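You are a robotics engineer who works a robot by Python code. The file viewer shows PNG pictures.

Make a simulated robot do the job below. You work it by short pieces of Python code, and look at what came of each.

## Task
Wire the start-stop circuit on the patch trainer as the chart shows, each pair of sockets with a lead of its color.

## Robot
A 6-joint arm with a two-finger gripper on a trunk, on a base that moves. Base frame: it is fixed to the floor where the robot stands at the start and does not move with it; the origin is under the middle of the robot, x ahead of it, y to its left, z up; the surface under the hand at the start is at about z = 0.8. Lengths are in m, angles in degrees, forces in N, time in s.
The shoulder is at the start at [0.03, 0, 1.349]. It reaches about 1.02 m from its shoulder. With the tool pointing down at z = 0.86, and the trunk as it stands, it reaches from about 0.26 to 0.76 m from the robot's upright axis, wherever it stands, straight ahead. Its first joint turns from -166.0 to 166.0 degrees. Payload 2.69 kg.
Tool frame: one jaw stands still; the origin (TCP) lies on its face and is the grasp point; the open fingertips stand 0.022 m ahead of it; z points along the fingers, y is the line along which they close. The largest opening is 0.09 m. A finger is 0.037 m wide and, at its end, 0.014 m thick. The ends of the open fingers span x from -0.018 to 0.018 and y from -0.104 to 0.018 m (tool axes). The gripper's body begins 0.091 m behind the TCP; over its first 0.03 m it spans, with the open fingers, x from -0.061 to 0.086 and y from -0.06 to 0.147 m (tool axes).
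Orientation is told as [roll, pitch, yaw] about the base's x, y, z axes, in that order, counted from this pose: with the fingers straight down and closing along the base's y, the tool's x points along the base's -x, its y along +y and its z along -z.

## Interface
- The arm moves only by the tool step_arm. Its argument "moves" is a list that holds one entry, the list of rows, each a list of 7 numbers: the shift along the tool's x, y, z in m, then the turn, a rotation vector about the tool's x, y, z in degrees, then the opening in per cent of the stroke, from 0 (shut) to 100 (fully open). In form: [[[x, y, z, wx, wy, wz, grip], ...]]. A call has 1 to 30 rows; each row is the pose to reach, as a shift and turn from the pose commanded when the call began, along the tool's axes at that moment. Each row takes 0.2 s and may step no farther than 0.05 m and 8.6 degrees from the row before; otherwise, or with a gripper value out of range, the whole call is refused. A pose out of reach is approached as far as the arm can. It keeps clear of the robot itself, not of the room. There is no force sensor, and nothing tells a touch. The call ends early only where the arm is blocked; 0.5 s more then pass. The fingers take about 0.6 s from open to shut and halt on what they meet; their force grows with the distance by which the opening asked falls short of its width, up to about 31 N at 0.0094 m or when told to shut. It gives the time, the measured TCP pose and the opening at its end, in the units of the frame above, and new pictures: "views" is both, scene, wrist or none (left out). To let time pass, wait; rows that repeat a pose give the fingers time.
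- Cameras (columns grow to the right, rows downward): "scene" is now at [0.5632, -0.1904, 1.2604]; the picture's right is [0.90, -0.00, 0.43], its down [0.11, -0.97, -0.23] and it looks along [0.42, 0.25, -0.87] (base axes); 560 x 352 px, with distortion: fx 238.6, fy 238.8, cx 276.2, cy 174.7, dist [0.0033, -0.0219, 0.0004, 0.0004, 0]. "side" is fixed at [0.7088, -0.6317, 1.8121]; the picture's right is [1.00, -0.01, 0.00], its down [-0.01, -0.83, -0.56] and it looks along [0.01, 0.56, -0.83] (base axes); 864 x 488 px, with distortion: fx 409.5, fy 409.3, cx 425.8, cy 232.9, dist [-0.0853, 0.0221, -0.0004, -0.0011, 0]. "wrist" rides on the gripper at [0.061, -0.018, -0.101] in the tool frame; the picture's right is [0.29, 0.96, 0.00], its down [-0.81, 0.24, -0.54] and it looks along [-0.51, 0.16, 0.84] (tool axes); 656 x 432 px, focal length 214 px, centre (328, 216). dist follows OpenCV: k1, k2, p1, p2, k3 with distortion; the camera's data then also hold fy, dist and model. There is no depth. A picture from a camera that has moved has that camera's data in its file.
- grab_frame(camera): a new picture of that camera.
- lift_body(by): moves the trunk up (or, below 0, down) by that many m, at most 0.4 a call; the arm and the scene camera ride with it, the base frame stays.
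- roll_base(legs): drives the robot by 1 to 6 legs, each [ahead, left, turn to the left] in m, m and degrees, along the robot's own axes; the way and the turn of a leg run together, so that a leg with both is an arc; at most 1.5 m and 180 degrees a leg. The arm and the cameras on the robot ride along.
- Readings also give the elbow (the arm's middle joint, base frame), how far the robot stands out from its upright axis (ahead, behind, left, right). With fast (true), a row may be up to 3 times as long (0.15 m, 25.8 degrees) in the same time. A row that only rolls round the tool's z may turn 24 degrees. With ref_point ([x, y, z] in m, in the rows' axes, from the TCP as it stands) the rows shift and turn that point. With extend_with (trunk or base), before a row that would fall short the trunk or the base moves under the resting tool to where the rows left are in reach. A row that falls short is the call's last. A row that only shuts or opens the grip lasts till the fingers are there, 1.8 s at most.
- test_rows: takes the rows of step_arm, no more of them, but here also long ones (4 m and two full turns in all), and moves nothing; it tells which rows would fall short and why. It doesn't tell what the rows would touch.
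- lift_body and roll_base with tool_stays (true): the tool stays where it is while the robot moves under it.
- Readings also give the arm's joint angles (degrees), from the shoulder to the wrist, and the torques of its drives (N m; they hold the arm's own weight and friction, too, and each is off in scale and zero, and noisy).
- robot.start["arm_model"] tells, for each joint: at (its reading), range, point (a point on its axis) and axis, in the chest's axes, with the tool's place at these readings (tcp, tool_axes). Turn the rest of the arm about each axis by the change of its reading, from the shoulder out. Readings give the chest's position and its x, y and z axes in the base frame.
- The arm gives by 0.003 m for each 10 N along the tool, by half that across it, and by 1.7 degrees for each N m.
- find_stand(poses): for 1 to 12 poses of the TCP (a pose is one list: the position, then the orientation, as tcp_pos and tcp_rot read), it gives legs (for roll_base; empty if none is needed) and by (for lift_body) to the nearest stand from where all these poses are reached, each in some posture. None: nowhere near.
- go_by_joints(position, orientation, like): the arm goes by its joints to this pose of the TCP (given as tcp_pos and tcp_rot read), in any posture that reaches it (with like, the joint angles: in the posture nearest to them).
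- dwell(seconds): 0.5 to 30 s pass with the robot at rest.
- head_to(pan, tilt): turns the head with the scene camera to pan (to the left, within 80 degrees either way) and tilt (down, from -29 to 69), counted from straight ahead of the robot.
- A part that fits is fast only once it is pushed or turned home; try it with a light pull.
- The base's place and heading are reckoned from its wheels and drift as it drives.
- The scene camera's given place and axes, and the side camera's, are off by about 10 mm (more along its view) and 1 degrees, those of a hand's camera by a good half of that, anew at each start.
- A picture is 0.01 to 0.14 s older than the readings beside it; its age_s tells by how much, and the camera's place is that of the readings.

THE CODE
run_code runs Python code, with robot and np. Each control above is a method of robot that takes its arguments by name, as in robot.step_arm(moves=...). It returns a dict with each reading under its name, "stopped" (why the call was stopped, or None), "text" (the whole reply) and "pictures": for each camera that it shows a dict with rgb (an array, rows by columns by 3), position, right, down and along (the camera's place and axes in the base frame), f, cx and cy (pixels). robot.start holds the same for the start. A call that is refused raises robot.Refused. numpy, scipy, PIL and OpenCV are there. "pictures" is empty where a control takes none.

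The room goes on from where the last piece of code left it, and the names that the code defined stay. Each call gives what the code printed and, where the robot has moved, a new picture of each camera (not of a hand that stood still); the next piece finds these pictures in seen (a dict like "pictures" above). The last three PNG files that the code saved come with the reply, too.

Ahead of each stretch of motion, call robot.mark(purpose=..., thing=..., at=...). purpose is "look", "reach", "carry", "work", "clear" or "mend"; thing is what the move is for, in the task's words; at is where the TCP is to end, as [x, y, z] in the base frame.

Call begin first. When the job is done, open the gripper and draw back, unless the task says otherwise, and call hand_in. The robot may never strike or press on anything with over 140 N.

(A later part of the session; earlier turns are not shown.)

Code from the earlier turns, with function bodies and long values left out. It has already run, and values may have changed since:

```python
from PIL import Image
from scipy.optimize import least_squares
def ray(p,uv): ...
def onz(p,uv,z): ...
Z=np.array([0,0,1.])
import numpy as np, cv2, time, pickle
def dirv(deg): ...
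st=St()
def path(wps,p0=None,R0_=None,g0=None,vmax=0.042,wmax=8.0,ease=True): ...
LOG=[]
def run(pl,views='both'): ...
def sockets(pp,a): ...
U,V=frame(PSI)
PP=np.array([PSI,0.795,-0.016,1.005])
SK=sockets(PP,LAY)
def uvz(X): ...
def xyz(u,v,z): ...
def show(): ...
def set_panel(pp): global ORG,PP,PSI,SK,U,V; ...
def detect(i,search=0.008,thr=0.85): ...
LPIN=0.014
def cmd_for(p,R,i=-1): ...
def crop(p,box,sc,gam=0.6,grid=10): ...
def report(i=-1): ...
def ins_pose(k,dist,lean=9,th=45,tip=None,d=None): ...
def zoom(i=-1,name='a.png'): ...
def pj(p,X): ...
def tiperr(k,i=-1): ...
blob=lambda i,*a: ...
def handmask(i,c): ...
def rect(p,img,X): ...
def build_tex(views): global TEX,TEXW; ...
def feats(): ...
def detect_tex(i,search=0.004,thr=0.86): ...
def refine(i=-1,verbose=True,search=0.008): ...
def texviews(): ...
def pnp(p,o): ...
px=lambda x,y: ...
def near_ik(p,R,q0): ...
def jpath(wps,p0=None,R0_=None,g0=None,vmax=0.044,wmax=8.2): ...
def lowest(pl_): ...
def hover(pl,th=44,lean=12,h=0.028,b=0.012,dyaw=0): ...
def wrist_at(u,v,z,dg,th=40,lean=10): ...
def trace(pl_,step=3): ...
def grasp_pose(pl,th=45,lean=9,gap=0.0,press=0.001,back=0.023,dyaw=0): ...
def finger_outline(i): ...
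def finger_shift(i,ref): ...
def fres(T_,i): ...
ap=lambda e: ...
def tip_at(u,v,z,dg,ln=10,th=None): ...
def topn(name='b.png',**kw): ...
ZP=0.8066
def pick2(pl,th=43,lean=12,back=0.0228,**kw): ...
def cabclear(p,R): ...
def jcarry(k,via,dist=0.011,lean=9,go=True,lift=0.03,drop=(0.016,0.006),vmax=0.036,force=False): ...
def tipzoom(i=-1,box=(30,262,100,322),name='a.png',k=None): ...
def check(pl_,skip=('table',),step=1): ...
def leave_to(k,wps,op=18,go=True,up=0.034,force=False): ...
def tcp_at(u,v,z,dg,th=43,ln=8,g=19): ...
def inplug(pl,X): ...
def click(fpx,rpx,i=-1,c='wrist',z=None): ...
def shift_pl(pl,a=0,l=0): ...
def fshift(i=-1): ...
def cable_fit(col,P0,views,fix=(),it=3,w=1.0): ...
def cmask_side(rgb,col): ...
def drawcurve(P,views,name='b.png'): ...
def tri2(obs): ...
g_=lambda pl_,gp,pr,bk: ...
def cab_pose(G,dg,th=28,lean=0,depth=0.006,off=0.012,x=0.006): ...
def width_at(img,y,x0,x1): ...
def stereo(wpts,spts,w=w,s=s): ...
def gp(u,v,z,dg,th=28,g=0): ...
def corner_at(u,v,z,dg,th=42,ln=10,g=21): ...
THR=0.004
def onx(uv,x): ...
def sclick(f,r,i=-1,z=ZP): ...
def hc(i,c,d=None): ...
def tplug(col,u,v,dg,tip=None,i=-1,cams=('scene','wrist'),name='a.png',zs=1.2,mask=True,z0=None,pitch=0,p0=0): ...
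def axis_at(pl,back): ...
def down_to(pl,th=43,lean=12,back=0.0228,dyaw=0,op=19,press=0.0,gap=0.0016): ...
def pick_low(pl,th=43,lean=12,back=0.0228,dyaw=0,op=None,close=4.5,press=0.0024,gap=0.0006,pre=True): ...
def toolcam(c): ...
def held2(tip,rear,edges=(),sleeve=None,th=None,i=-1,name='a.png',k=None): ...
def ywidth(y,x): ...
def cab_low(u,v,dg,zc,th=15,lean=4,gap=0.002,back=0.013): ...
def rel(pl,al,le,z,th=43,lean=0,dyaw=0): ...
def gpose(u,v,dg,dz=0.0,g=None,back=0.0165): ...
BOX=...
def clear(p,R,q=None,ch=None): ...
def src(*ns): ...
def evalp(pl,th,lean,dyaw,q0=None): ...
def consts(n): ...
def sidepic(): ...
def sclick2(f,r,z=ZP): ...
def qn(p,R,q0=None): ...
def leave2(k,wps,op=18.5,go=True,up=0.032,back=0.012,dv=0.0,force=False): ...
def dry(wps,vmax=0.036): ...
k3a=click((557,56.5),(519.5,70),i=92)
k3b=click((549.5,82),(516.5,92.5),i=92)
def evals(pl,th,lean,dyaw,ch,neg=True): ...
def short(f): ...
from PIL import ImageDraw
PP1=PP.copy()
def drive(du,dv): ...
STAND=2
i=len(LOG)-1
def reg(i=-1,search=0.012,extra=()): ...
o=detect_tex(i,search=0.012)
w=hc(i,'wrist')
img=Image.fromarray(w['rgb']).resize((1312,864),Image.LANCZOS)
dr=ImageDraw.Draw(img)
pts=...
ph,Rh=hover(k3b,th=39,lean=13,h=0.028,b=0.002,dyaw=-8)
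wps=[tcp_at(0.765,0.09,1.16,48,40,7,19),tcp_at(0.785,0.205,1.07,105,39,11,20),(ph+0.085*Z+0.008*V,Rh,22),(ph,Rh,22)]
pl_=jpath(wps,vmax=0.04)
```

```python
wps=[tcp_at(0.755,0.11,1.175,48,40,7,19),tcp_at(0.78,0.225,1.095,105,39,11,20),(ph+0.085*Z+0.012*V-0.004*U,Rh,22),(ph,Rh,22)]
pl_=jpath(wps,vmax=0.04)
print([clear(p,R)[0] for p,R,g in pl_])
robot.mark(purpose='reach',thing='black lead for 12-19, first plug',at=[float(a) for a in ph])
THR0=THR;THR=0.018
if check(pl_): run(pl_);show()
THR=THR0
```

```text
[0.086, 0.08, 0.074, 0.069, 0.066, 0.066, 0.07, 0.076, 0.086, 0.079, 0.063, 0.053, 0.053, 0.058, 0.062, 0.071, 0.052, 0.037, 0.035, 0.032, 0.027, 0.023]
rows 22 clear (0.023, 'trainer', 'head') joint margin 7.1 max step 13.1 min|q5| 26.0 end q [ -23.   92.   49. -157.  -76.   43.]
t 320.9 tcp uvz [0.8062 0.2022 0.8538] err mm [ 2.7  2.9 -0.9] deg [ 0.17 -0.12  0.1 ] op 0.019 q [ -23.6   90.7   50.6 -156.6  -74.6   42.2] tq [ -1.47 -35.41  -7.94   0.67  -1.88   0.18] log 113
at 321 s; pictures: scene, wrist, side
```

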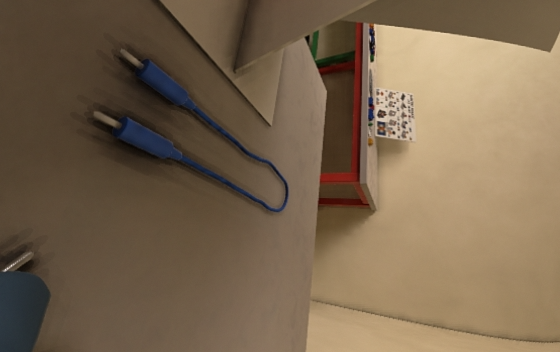

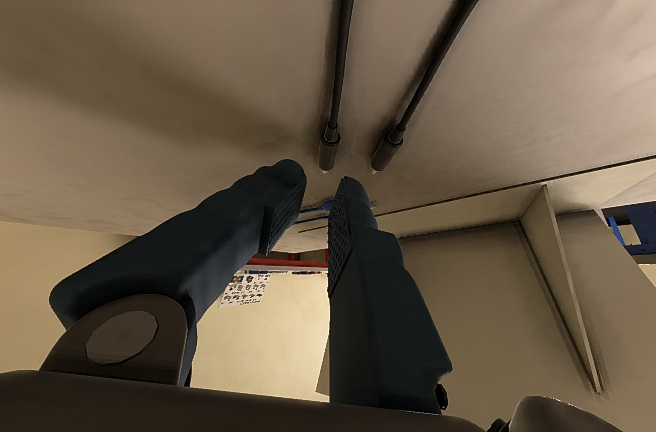

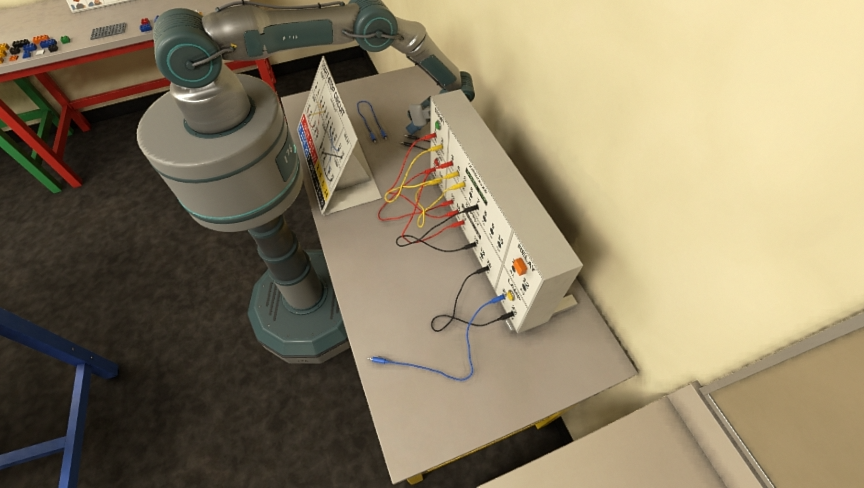

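```python
i=len(LOG)-1;LOG[i]['d']=np.zeros(6);LOG[i]['stand']=STAND
s_=fshift();LOG[i]['ss']=s_
w=hc(i,'wrist');crop(w,(305,105,415,185),9,0.45,5).save('b.png')
c0=click((326,164.5),(331,139));print(c0)
pl=tplug('k',*c0,cams=('wrist',),zs=0.05)
c1=click((377,164),(394,139));print(c1)
plo=tplug('k',*c1,cams=('wrist',),zs=0.05,name=None)
print(k3b,k3a)
print(click((118,124),(171,151),c='scene'),click((143,68),(187,101),c='scene'))
report()
```

```text
scene shift (array([ 7.5143, -2.5816]), np.float64(0.1686171712040539))
click len 0.0308
(np.float64(0.7856838220442975), np.float64(0.218941534034963), 138.55952351799155)
  edges {'wrist': 74} median px 0.31 sd [0.2 0.2 0.3 0.1 0. ]
plug u,v,dir,z,pitch [  0.787    0.218  139.5233   0.8066   0.0008] moved [ 1.3 -0.9  1.  -0.   0. ]
click len 0.0307
(np.float64(0.7612378688132496), np.float64(0.18777680598312282), 136.99356417778844)
  edges {'wrist': 75} median px 0.31 sd [0.2 0.1 0.3 0.1 0. ]
plug u,v,dir,z,pitch [  0.7609   0.1872 139.0365   0.8066  -0.0003] moved [-0.4 -0.6  2.  -0.  -0. ]
(np.float64(0.785784347673067), np.float64(0.21643394182749165), 140.40420265585448) (np.float64(0.7600583185692648), np.float64(0.18585186824136632), 140.0543374594974)
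click len 0.0345
click len 0.0338
(np.float64(0.7124086652384679), np.float64(0.23977881026636205), -90.41942740218813) (np.float64(0.6741635654761738), np.float64(0.24105537318478912), -89.54339686702788)
hand-cmd mm [ 2.6  3.1 -0.5] deg [ 0.15 -0.11  0.1 ] corner z 0.827
at 321 s; pictures: b.png, a.png
```

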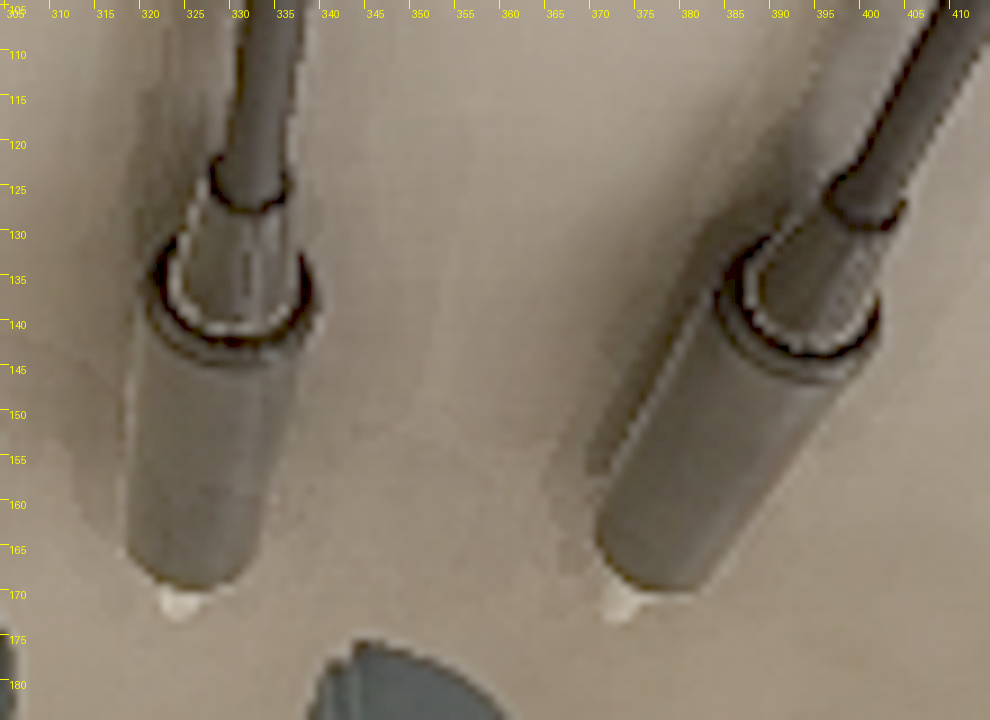

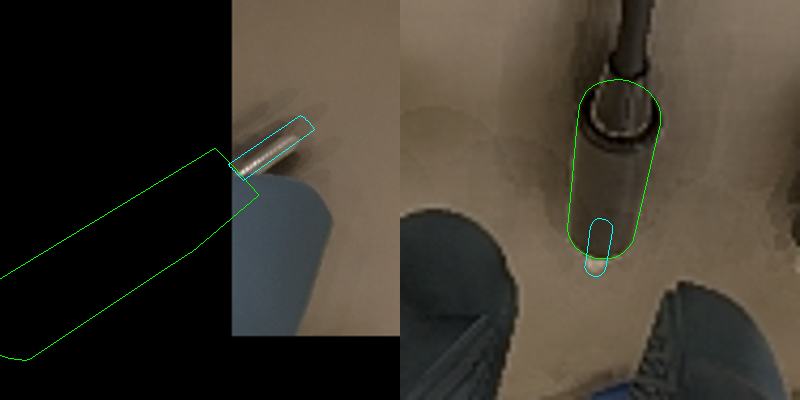

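```python
sc_=hc(i,'scene');crop(sc_,(0,235,60,290),14,0.6,5).save('b.png')
pl2=tplug('k',*pl[:3],tip=np.array((32.5,253.5)),cams=('wrist',),zs=3,name='a.png')
# same test on the last black pick at the first stand, for comparison
print(pj(sc_,xyz(pl[0],pl[1],ZP)+LPIN*dirv(pl[2])))
```

```text
edges {'wrist': 73} median px 0.5 sd [0.3 0.2 0.3 0.2 0.1]
plug u,v,dir,z,pitch [  0.789    0.2167 139.3645   0.8078  -0.0026] moved [ 2.  -1.3 -0.2  1.2 -0. ]
[ 37.314  245.2028]
at 321 s; pictures: b.png, a.png
```

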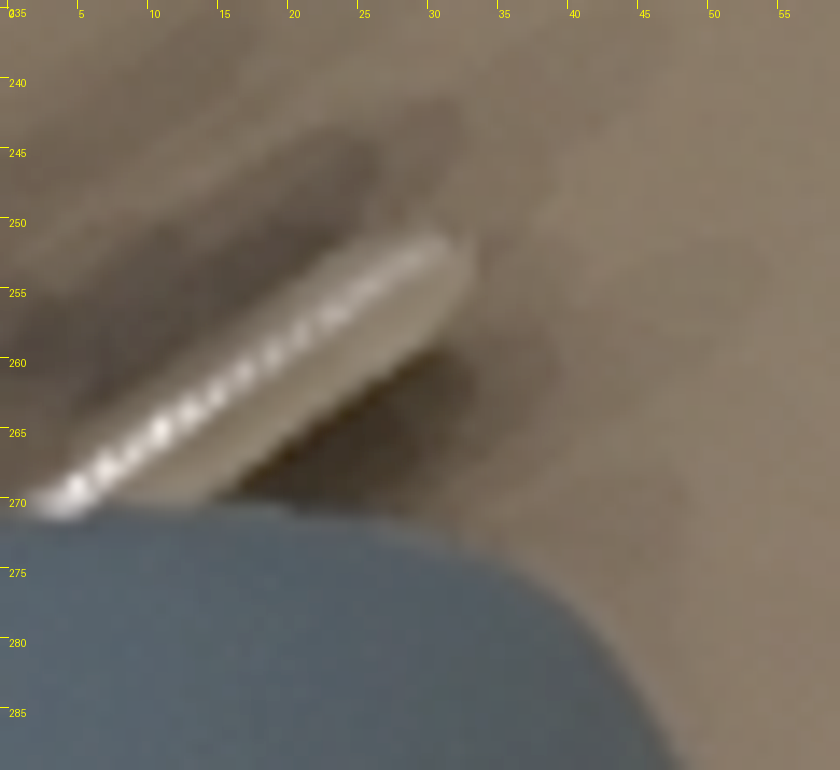

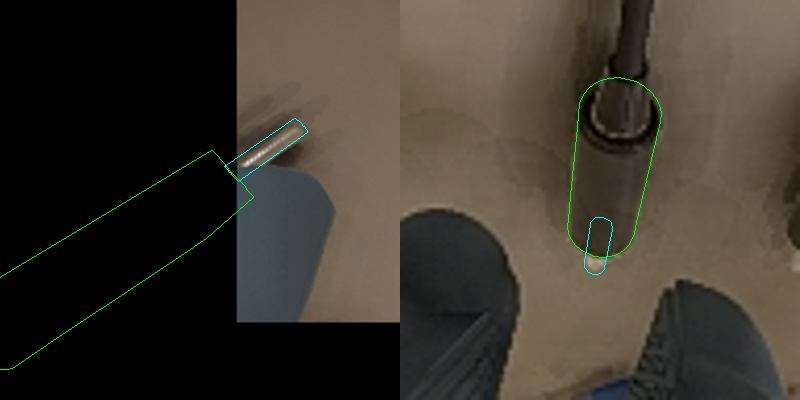

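```python
pl=(pl2[0]-0.0002,pl2[1]+0.0002,pl2[2],0.8076,0.0)
kw=dict(th=39.5,lean=13.5,back=0.0232,dyaw=-7,gap=0.0015,press=0.0028)
pg,Rg=grasp_pose(pl,**kw);print(uvz(pg),uvz(grasp_pose(pl[:3],**kw)[0]))
robot.mark(purpose='reach',thing='black lead for 12-19, first plug',at=[float(a) for a in pg])
pick2(pl,op=21,**kw)
```

```text
[0.806  0.2012 0.8258] [0.806  0.2012 0.8248]
rows 6 clear (0.019, 'table', 'mfin') joint margin 6.9 max step 3.6 min|q5| 77.0 end q [ -23.   97.   42. -157.  -78.   43.]
t 323.3 tcp uvz [0.8037 0.2001 0.8255] err mm [ 0.3  2.  -0.9] deg [-0.07  0.05  0.26] op 0.0081 q [ -23.6   96.    43.7 -157.   -77.    43.4] tq [  0.65 -35.13  -8.29   0.56  -2.01   0.22] log 114
log 114 {'w': ([], 0), 's': ([], 0)} d mm [0. 0. 0.] sd [0.7 0.7 0.7] chi None
hand-cmd mm [ 0.6  2.3 -1. ] deg [-0.04  0.07  0.2 ] corner z 0.7984
at 323 s; pictures: scene, wrist, side, a.png
```

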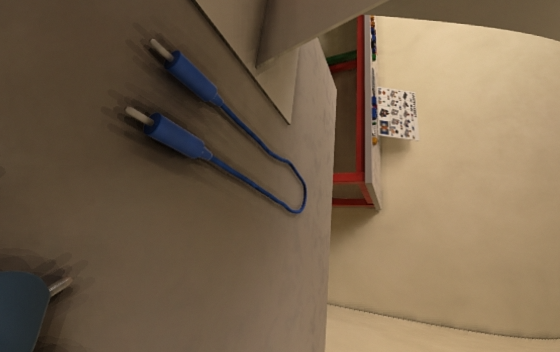

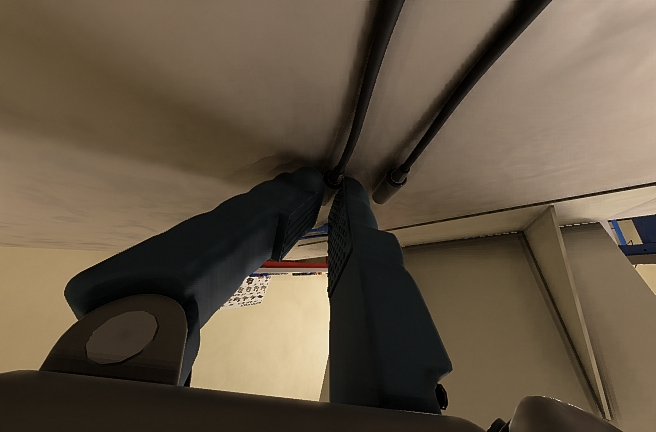

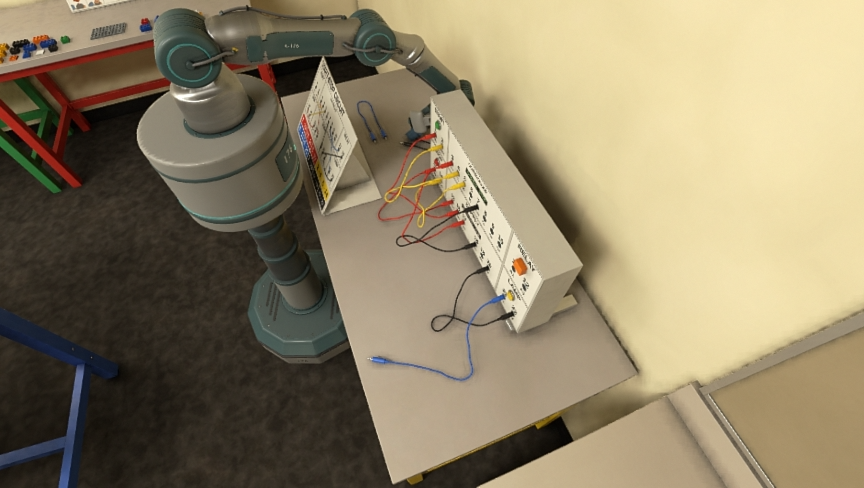

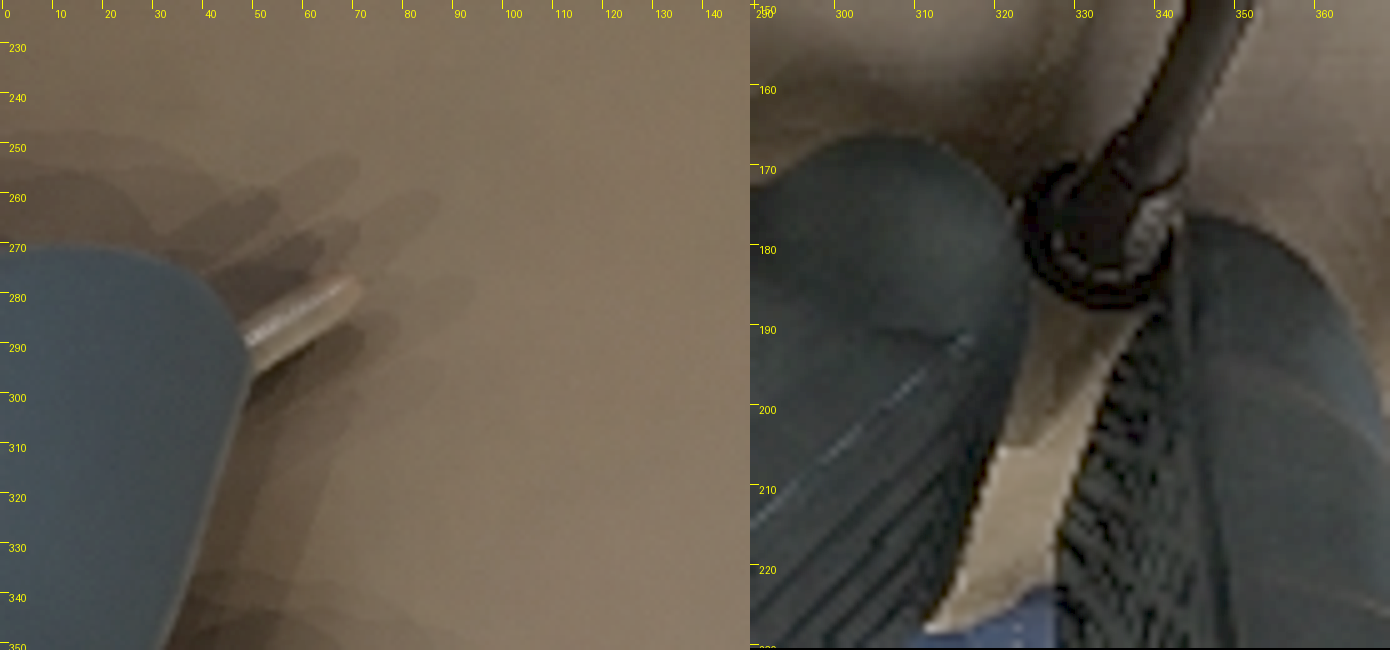

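```python
s_=fshift()
w=hc(len(LOG)-1,'wrist');crop(w,(310,156,356,210),12,0.45,5).save('b.png')
x=held2(np.array((70.5,278))-s_,(332.8,179.2),[(328.5,200.5),(333,194.5)],(339.3,169.8),th=39.5,name=None)
def ztri(obs):
    A=np.zeros((3,3));b=np.zeros(3)
    for c,uv in obs:
        d=ray(c,uv);d=d/np.linalg.norm(d);M=np.eye(3)-np.outer(d,d);A+=M;b+=M@c['position']
    return np.linalg.solve(A,b)
print('corner',uvz(ztri([(hc(85,'wrist'),(279,242)),(hc(90,'wrist'),(433,240)) if False else (hc(85,'scene'),(281,166))])).round(3))
for z in (0.75,0.8,0.85): print(z,uvz(onz(hc(85,'scene'),(281,166),z)).round(2),uvz(onz(hc(85,'wrist'),(279,242),z)).round(2))
im=Image.new('RGB',(1312,432));im.paste(Image.fromarray(LOG[85]['pics']['wrist']['rgb']),(0,0));im.paste(Image.fromarray(LOG[90]['pics']['wrist']['rgb']),(656,0));im.save('a.png')
```

```text
scene shift (array([ 7.5742, -2.6857]), np.float64(0.16864469296422074))
held x [-1.1  0.   4.4 -1.5 -3.3] sd [0.2 0.1 0.2 0.4 0.4] res [-0.  -0.1 -0.3 -0.   0.2 -0.3  0.6 -0.9] room 0.0088 dir [-0.637  0.77  -0.04 ]
corner [ 0.556 -0.849  0.826]
0.75 [ 0.46 -0.97  0.75] [ 0.43 -1.21  0.75]
0.8 [ 0.52 -0.89  0.8 ] [ 0.51 -0.97  0.8 ]
0.85 [ 0.58 -0.81  0.85] [ 0.6  -0.73  0.85]
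at 323 s; pictures: b.png, a.png
```

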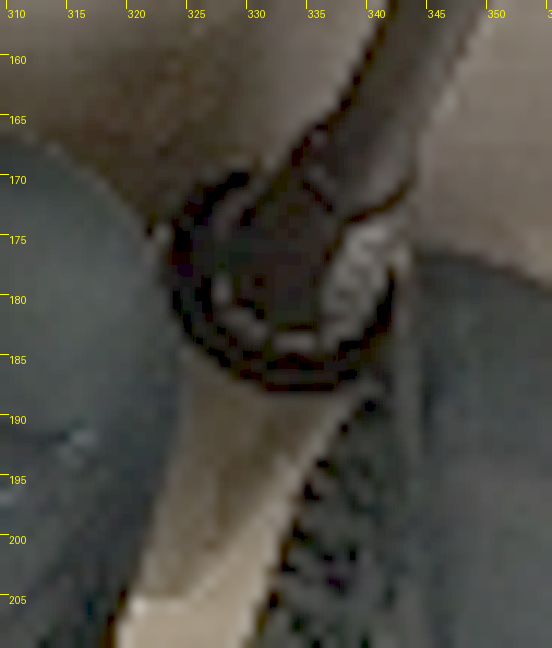

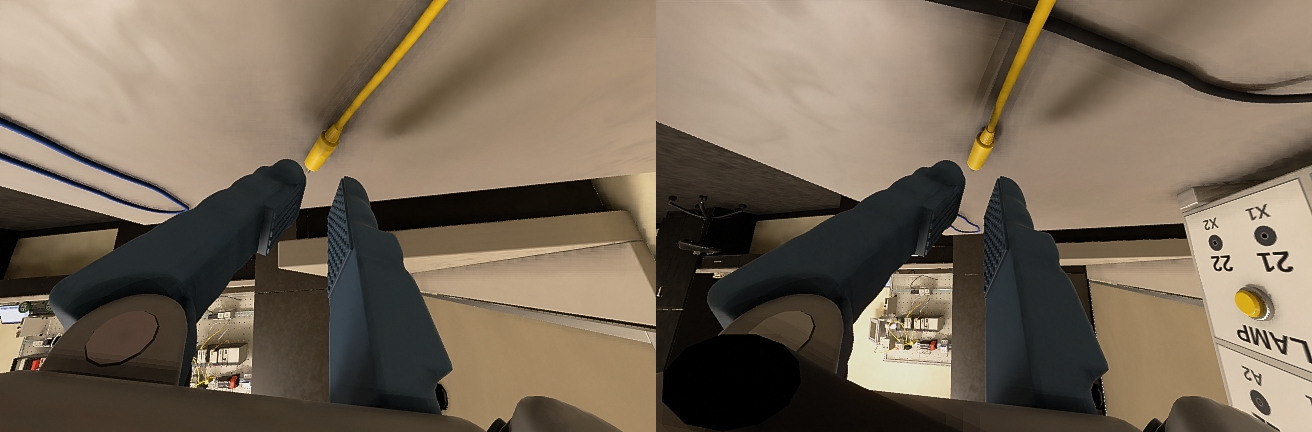

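```python
g_=st.g
wps=[(st.cp+0.035*Z+0.003*V,st.cR,g_),tcp_at(0.795,0.228,1.0,127,39.5,13,g_),tcp_at(0.775,0.25,1.22,120,41,12,g_),tcp_at(0.73,0.30,1.42,114,46,10,g_),tcp_at(0.69,0.355,1.54,110,50,8,g_)]
pl_=jpath(wps,vmax=0.04);check(pl_);trace(pl_,2)
```

```text
rows 21 clear (0.024, 'trainer', 'head') joint margin 7.0 max step 7.4 min|q5| 73.0 end q [ -32.   15.   87. -131.  -93.   82.]
0 [0.803 0.2   0.845] [ -23.   93.   47. -157.  -77.   43.] (0.024, 'trainer', 'head')
2 [0.8   0.212 0.92 ] [ -24.   81.   61. -155.  -74.   44.] (0.035, 'trainer', 'head')
4 [0.795 0.227 0.994] [ -25.   71.   71. -152.  -73.   45.] (0.051, 'trainer', 'head')
6 [0.793 0.235 1.07 ] [ -25.   61.   78. -151.  -74.   48.] (0.059, 'wall', 'wrist')
8 [0.783 0.242 1.145] [ -25.   53.   83. -149.  -77.   51.] (0.072, 'wall', 'wrist')
10 [0.775 0.25  1.22 ] [ -25.   45.   86. -147.  -80.   55.] (0.086, 'wall', 'wrist')
12 [0.765 0.264 1.294] [ -25.   37.   88. -145.  -84.   59.] (0.102, 'wall', 'wrist')
14 [0.746 0.283 1.365] [ -26.   30.   89. -142.  -88.   64.] (0.124, 'wall', 'wrist')
16 [0.726 0.305 1.435] [ -28.   24.   89. -138.  -91.   70.] (0.152, 'wall', 'wrist')
18 [0.704 0.335 1.501] [ -30.   18.   88. -134.  -93.   77.] (0.181, 'wall', 'wrist')
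20 [0.69  0.355 1.54 ] [ -32.   15.   87. -131.  -93.   82.] (0.199, 'wall', 'wrist')
at 323 s; pictures: none, as the robot has not moved
```

```python
pl_=jpath(wps,vmax=0.036)
robot.mark(purpose='carry',thing='black lead for 12-19, lifted over the other cables',at=[float(a) for a in wps[-1][0]])
if check(pl_): run(pl_);show();zoom()
```

```text
rows 23 clear (0.024, 'trainer', 'head') joint margin 7.0 max step 6.7 min|q5| 73.0 end q [ -32.   15.   87. -131.  -93.   82.]
t 329.2 tcp uvz [0.6886 0.3557 1.5407] err mm [-1.4  0.7  0.7] deg [-0.11 -0.18  0.17] op 0.0081 q [ -33.    14.9   86.6 -131.5  -92.8   82.6] tq [ -1.58 -21.37 -11.8    1.41  -1.03   0.34] log 115
at 330 s; pictures: scene, wrist, side, a.png
```

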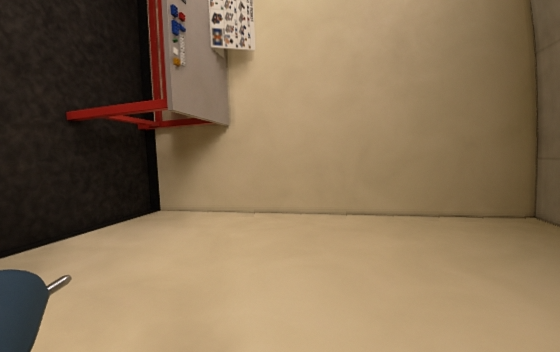

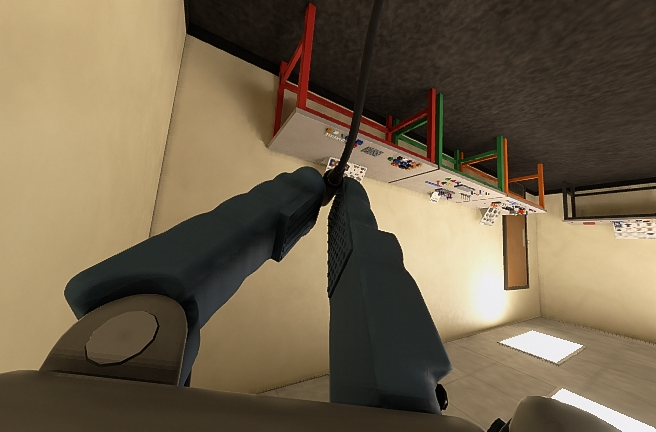

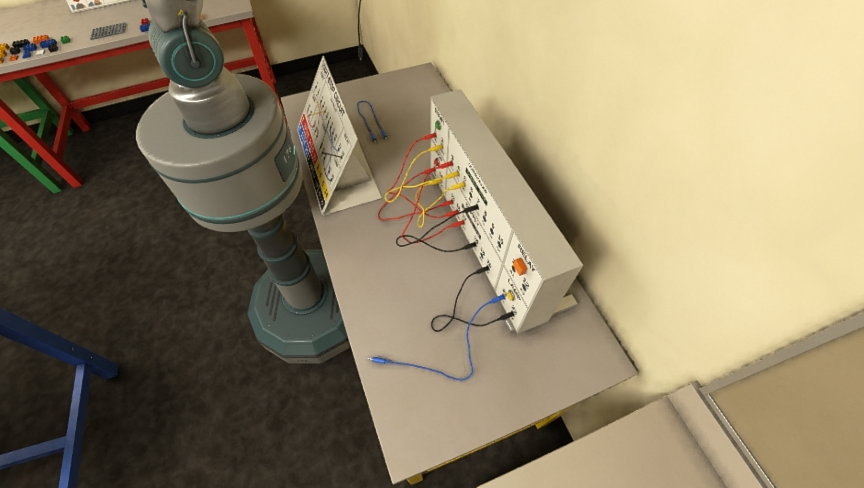

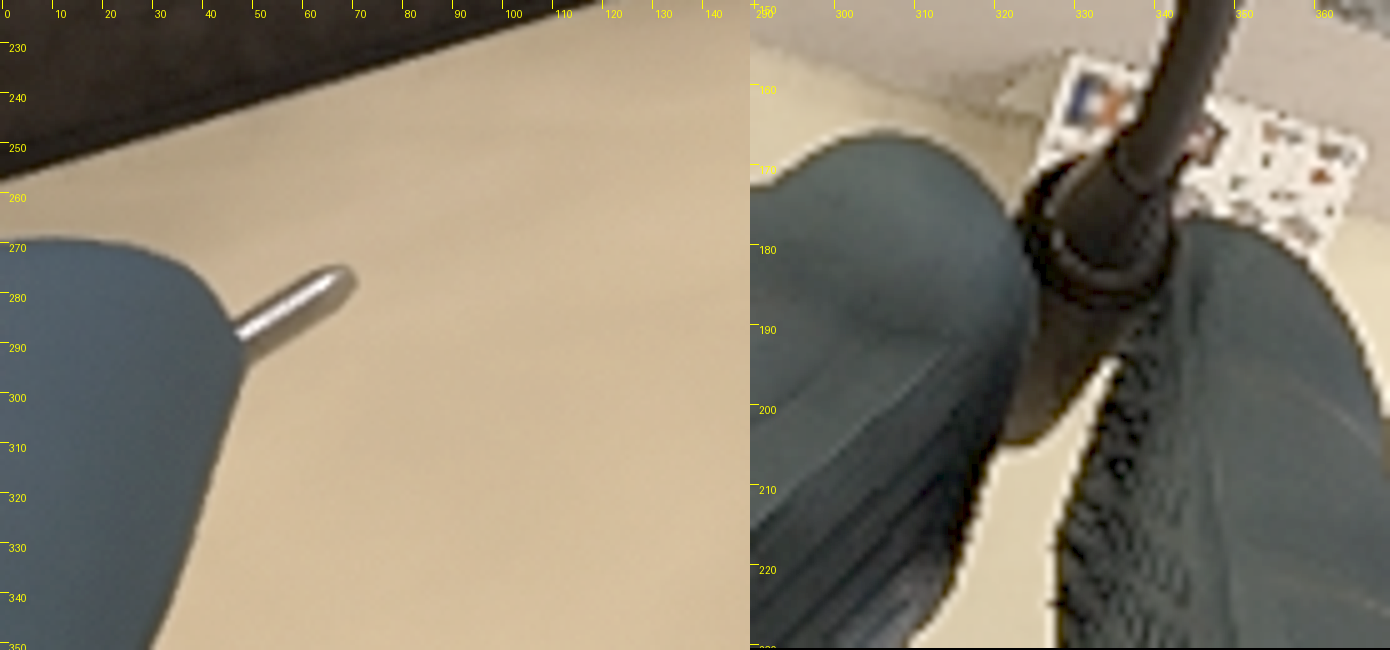

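```python
sd=sidepic();crop(sd,(330,0,400,80),10,0.7,10).save('a.png')
for z in (1.03,1.06,1.09,1.12): print(z,uvz(onz(sd,(361,62),z)).round(3))
print('held rear',uvz(st.p+st.R@(st.tip-0.058*st.d)).round(3))
```

```text
1.03 [0.689 0.373 1.03 ]
1.06 [0.68  0.326 1.06 ]
1.09 [0.671 0.279 1.09 ]
1.12 [0.662 0.233 1.12 ]
held rear [0.696 0.339 1.52 ]
at 334 s; pictures: a.png
```

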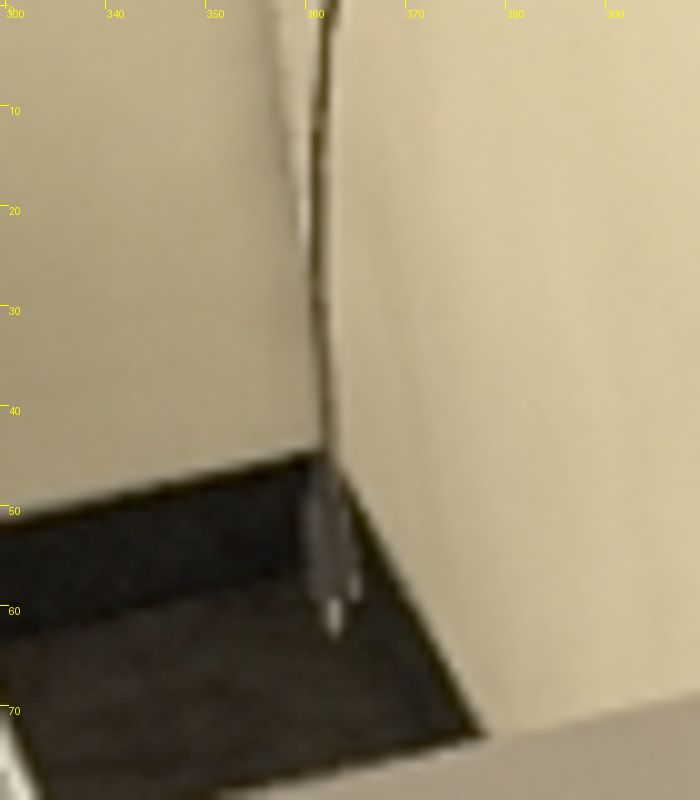

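```python
du,dv=0.13-uvz(st.ch[0])[0],-0.54-uvz(st.ch[0])[1]
robot.mark(purpose='carry',thing='black lead for 12-19 to the front of the panel',at=[float(a) for a in st.p+du*U+dv*V])
PP2=PP.copy()
r=drive(du,dv);STAND=3
print(uvz(st.ch[0]),uvz(st.p),st.q,st.op)
```

```text
[0.10852966971607123, -0.6253472179388839, 0.0] None [0.2967, -0.4773, 0.4]
[ 0.1204 -0.5488  1.3479] [ 0.57   -0.277   1.5402] [ -33.1   14.9   86.7 -131.5  -92.7   82.6] 0.0081
at 340 s; pictures: scene, wrist, side
```

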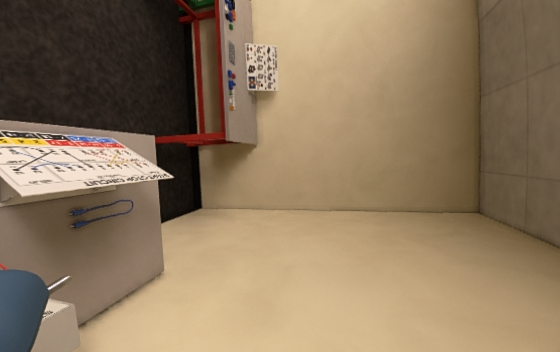

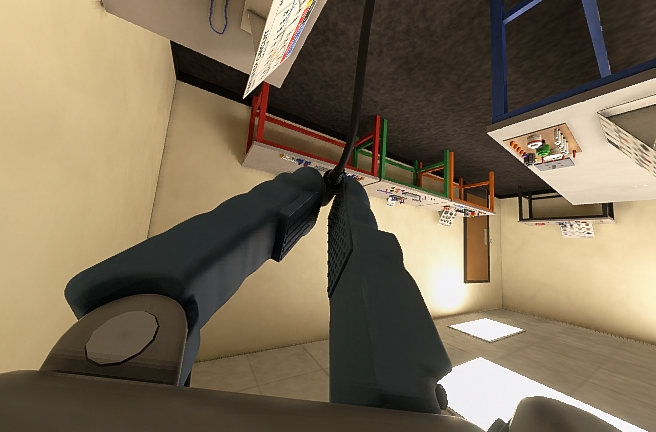

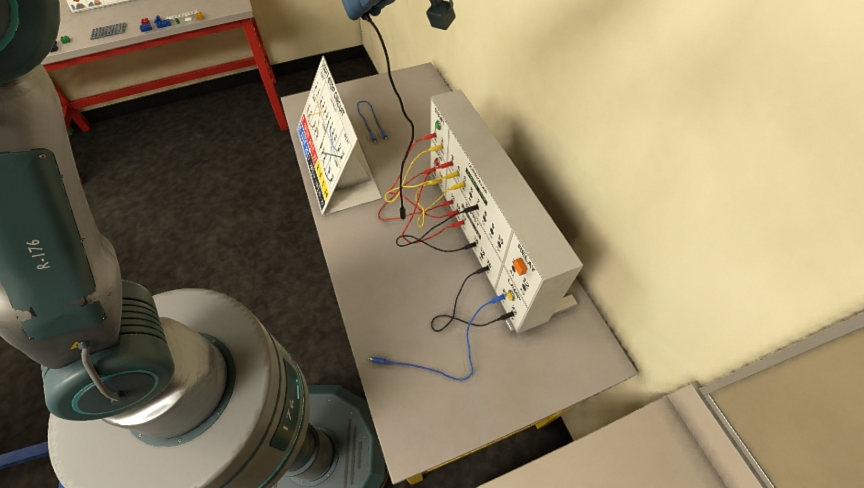

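```python
sd=sidepic();crop(sd,(340,0,470,240),4,0.7,10).save('a.png')
for z in (1.04,1.07,1.10): print(z,uvz(onz(sd,(402.5,221),z)).round(3))
print('held rear',uvz(st.p+st.R@(st.tip-0.058*st.d)).round(3),pj(sd,st.p+st.R@(st.tip-0.058*st.d)))
# relay from two views at the first stand
im1=crop(hc(111,'scene'),(130,200,190,260),10,0.8,5);im2=crop(hc(111,'wrist'),(225,120,285,180),10,0.8,5)
im=Image.new('RGB',(1200,600));im.paste(im1,(0,0));im.paste(im2,(600,0));im.save('b.png')
```

```text
1.04 [ 0.601 -0.296  1.04 ]
1.07 [ 0.595 -0.317  1.07 ]
1.1 [ 0.589 -0.338  1.1  ]
held rear [ 0.577 -0.294  1.52 ] [368.2096  19.3653]
at 340 s; pictures: a.png, b.png
```

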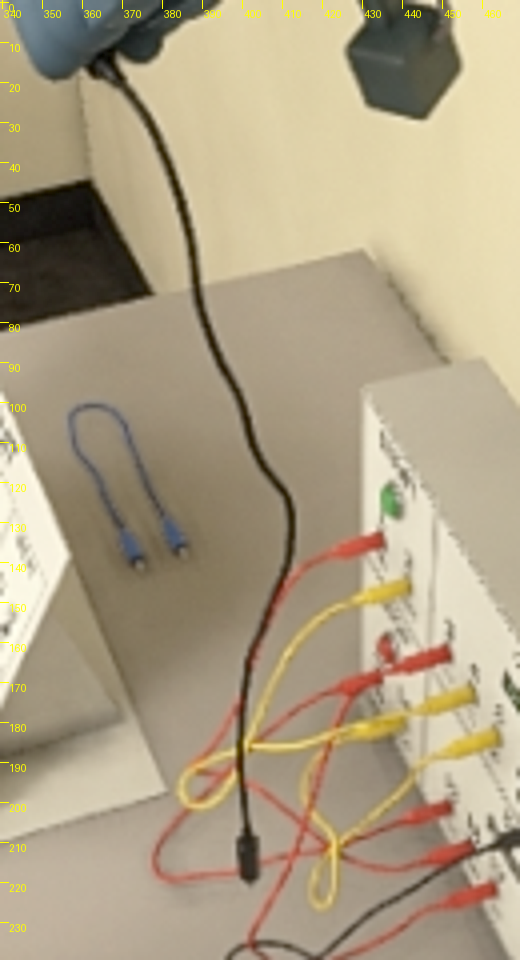

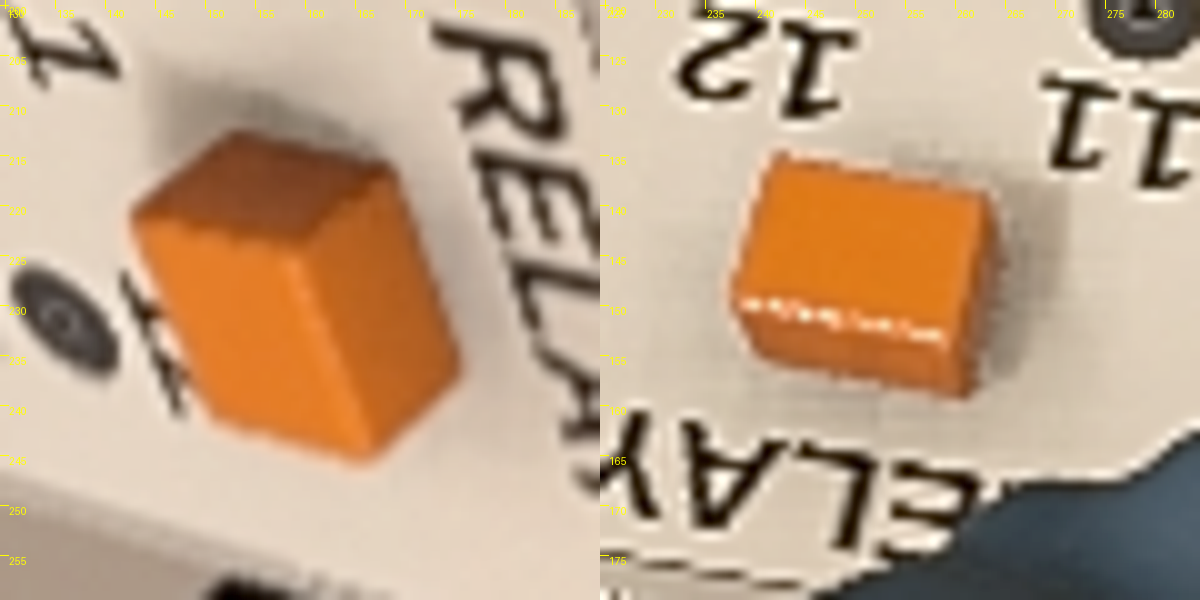

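```python
PPc=PP.copy();set_panel(PP1)
c=hc(111,'scene')
def onu(c,uv,u):
    d=ray(c,uv);o=c['position'];t=(u-uvz(o)[0])/(d@U);return uvz(o+t*d)
for p_ in ((153.3,212.3),(169,216),(176,237)): print('base',onu(c,p_,0.795).round(4))
for u in (0.778,0.775,0.772):
    print(u,[onu(c,p_,u).round(4).tolist() for p_ in ((142.8,221),(159.5,224),(166.5,246),(151,241.5))])
set_panel(PPc)
print(uvz(SK[11]),uvz(SK[12]))
```

```text
base [ 0.795  -0.4973  1.0503]
base [ 0.795  -0.4975  1.0723]
base [ 0.795  -0.5265  1.0719]
0.778 [[0.778, -0.495, 1.0546], [0.778, -0.4934, 1.0777], [0.778, -0.5229, 1.0757], [0.778, -0.5227, 1.0541]]
0.775 [[0.775, -0.4916, 1.0595], [0.775, -0.4901, 1.082], [0.775, -0.5188, 1.0801], [0.775, -0.5186, 1.059]]
0.772 [[0.772, -0.4882, 1.0644], [0.772, -0.4867, 1.0864], [0.772, -0.5147, 1.0845], [0.772, -0.5146, 1.0639]]
[ 0.795  -0.486   1.0058] [ 0.795  -0.536   1.0058]
at 340 s; pictures: none, as the robot has not moved
```

```python
BOX['relay']=((0.779,-0.527,1.049),(0.795,-0.496,1.073))
g_=st.g
for ln in (-15,-8,0):
    p,R=ins_pose(12,-0.007,ln,st.th);q=qn(p,R,np.array([0,50,110,0,-30,0.]));print(ln,np.round(q),clear(p,R,q,st.ch))
pe,Re=ins_pose(12,0.035,-6,st.th)
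wps=[tcp_at(0.50,-0.215,1.39,108,46,8,g_),tcp_at(0.478,-0.205,1.25,103,43,8,g_),tcp_at(0.535,-0.33,1.125,70,41,5,g_),tcp_at(0.64,-0.47,1.06,24,40,-2,g_),(pe+0.004*Z,Re,g_)]
pl_=jpath(wps,vmax=0.036);check(pl_);trace(pl_,2)
```

```text
-15 [-28.  54. 114.  29. -31. -31.] (0.013, 'relay', 'ffin')
-8 [-25.  53. 115.  15. -29. -17.] (0.013, 'relay', 'ffin')
0 [-22.  53. 115.  -2. -29.   1.] (0.012, 'relay', 'ffin')
rows 25 clear (0.054, 'relay', 'ffin') joint margin 10.1 max step 10.4 min|q5| 34.0 end q [-25.  51. 122.  10. -34. -11.]
0 [ 0.563 -0.268  1.526] [ -34.   15.   89. -131.  -91.   82.] (0.325, 'wall', 'wrist')
2 [ 0.535 -0.238  1.469] [ -38.   14.   98. -131.  -82.   79.] (0.353, 'wall', 'wrist')
4 [ 0.507 -0.218  1.408] [ -42.   14.  108. -129.  -72.   75.] (0.358, 'chest', 'ffin')
6 [ 0.491 -0.207  1.341] [ -45.   16.  115. -126.  -62.   69.] (0.306, 'chest', 'head')
8 [ 0.482 -0.203  1.272] [ -46.   21.  121. -120.  -53.   62.] (0.249, 'chest', 'head')
10 [ 0.48  -0.226  1.208] [ -44.   26.  127. -109.  -46.   50.] (0.189, 'chest', 'head')
12 [ 0.499 -0.275  1.162] [-38.  29. 133. -95. -41.  37.] (0.143, 'chest', 'head')
14 [ 0.531 -0.327  1.127] [-32.  33. 137. -77. -38.  23.] (0.119, 'chest', 'head')
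16 [ 0.581 -0.366  1.107] [-28.  37. 137. -57. -38.  13.] (0.131, 'chest', 'head')
18 [ 0.619 -0.416  1.088] [-26.  40. 136. -37. -39.   5.] (0.126, 'chest', 'wrist')
20 [ 0.64 -0.47  1.06] [-25.  43. 136. -17. -39.  -2.] (0.117, 'chest', 'wrist')
22 [ 0.686 -0.512  1.036] [-25.  48. 129.   1. -37.  -8.] (0.086, 'relay', 'mfin')
24 [ 0.723 -0.529  1.026] [-25.  51. 122.  10. -34. -11.] (0.054, 'relay', 'ffin')
at 340 s; pictures: none, as the robot has not moved
```

```python
robot.mark(purpose='carry',thing='black plug to socket 12',at=[float(a) for a in pe])
run(pl_);show();reg(search=0.014);refine();report();zoom();topn('b.png')
```

```text
t 346.4 tcp uvz [ 0.7262 -0.5307  1.0263] err mm [ 2.9 -1.6 -0.2] deg [-0.02 -0.2   0.41] op 0.0081 q [-25.2  50.8 122.7   9.9 -35.  -10.7] tq [ -1.48 -25.54  -4.09   0.09  -2.17   0.35] log 117
n 36 dpsi 0.11 du,dv mm [-2.3  0.5] chi 1.38
n 36 dpsi 0.0 du,dv mm [-0. -0.] chi 1.39
PP [ 0.3539  0.792  -0.0177  1.0058] chest [ 0.1219 -0.5509  1.3491] tcp [ 0.7275 -0.5325  1.0263]
log 117 {'w': ([8, 9, 10, 19], 21), 's': ([11, 12], 9)} d mm [-0.1 -0.   0.2] sd [0.1  0.07 0.11] chi 0.54
hand-cmd mm [ 2.4 -1.6  0.2] deg [ 0.11 -0.19  0.34] corner z 0.9981
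at 347 s; pictures: scene, wrist, side, a.png, b.png
```

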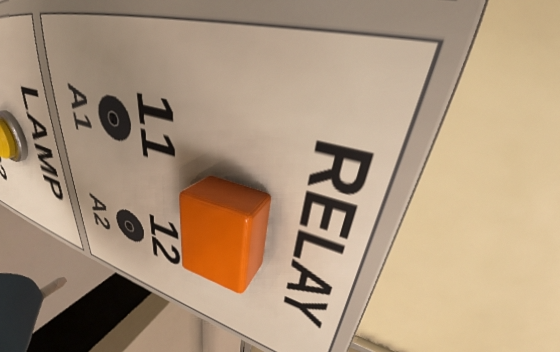

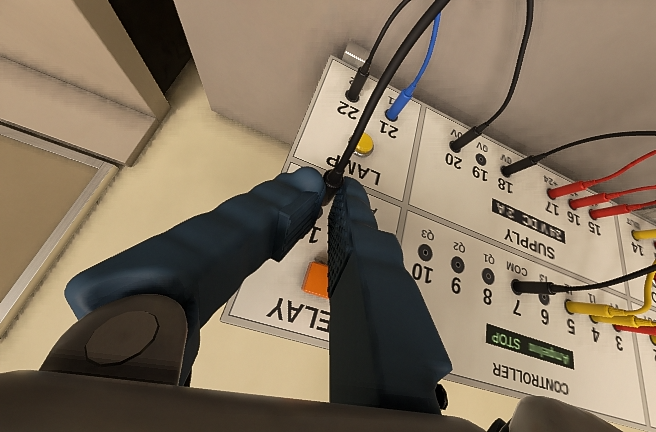

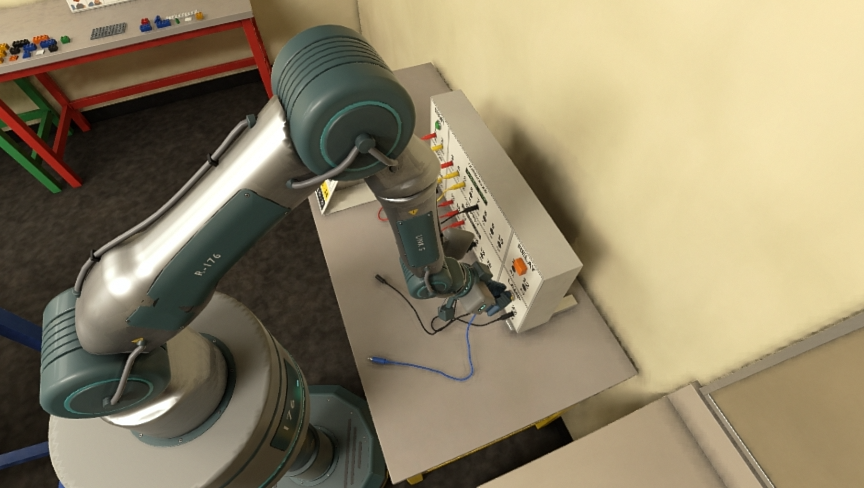

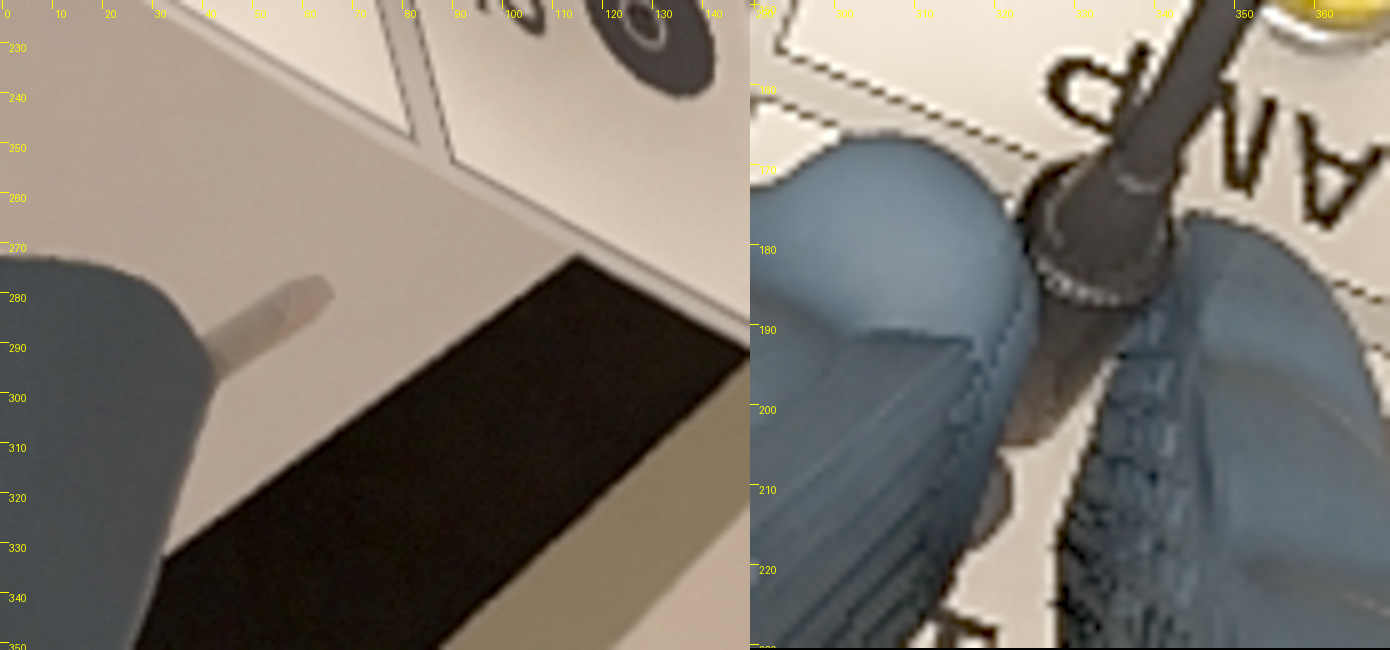

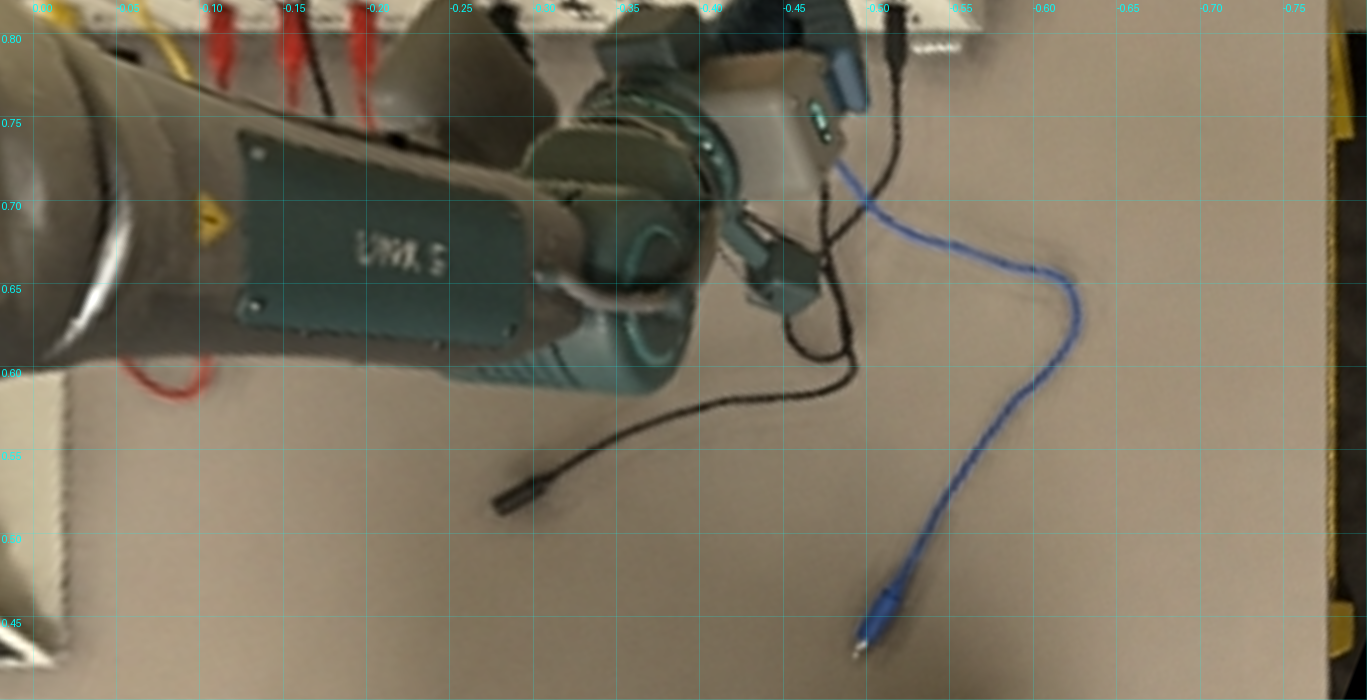

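```python
print(fshift())
w=hc(len(LOG)-1,'wrist');crop(w,(310,156,356,210),12,0.45,5).save('b.png')
x=held2(np.array((65.7,278)),(332.5,178.8),[(328.8,200.5),(333,194.5)],(338.7,169.3),th=39.5,k=12,name='c.png')
p1,R1=cmd_for(*ins_pose(12,0.009,-6,st.th));st.ilean=-6
pl_=path([(p1,R1,st.g)],vmax=0.014,wmax=5)
robot.mark(purpose='carry',thing='black plug to socket 12',at=[float(a) for a in p1])
if check(pl_): run(pl_);show();refine();report();zoom();tiperr(12)
```

```text
scene shift (array([-2.1604,  0.1834]), np.float64(0.48781000076620795))
[-2.1604  0.1834]
held x [-0.1  0.1  3.8 -0.5 -2.7] sd [0.2 0.1 0.2 0.4 0.4] res [-0.1 -0.1 -0.3  0.2  0.3 -0.6  0.5 -0.7] room 0.0095 dir [1.    0.017 0.021]
tip - 12 [-30.2  -2.8   4.4]
rows 3 clear (0.031, 'relay', 'ffin') joint margin 26.1 max step 2.1 min|q5| 30.0 end q [-25.  52. 118.  13. -30. -13.]
t 347.7 tcp uvz [ 0.7484 -0.5283  1.0236] err mm [ 2.2 -0.8  0.8] deg [0.3  0.04 0.18] op 0.0081 q [-25.7  51.7 118.2  13.2 -30.1 -12.6] tq [  0.02 -29.21  -4.73  -0.06  -2.21   0.36] log 118
log 118 {'w': ([8, 9, 10, 19], 22), 's': ([11, 12], 7)} d mm [ 0.6  0.1 -0.5] sd [0.07 0.06 0.1 ] chi 0.65
hand-cmd mm [ 2.5 -1.   0.7] deg [0.31 0.01 0.16] corner z 0.995
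tip - socket mm [-9.   0.6  0.4] dir [ 1.    -0.003 -0.004]
at 348 s; pictures: scene, wrist, side, b.png, c.png, a.png
```

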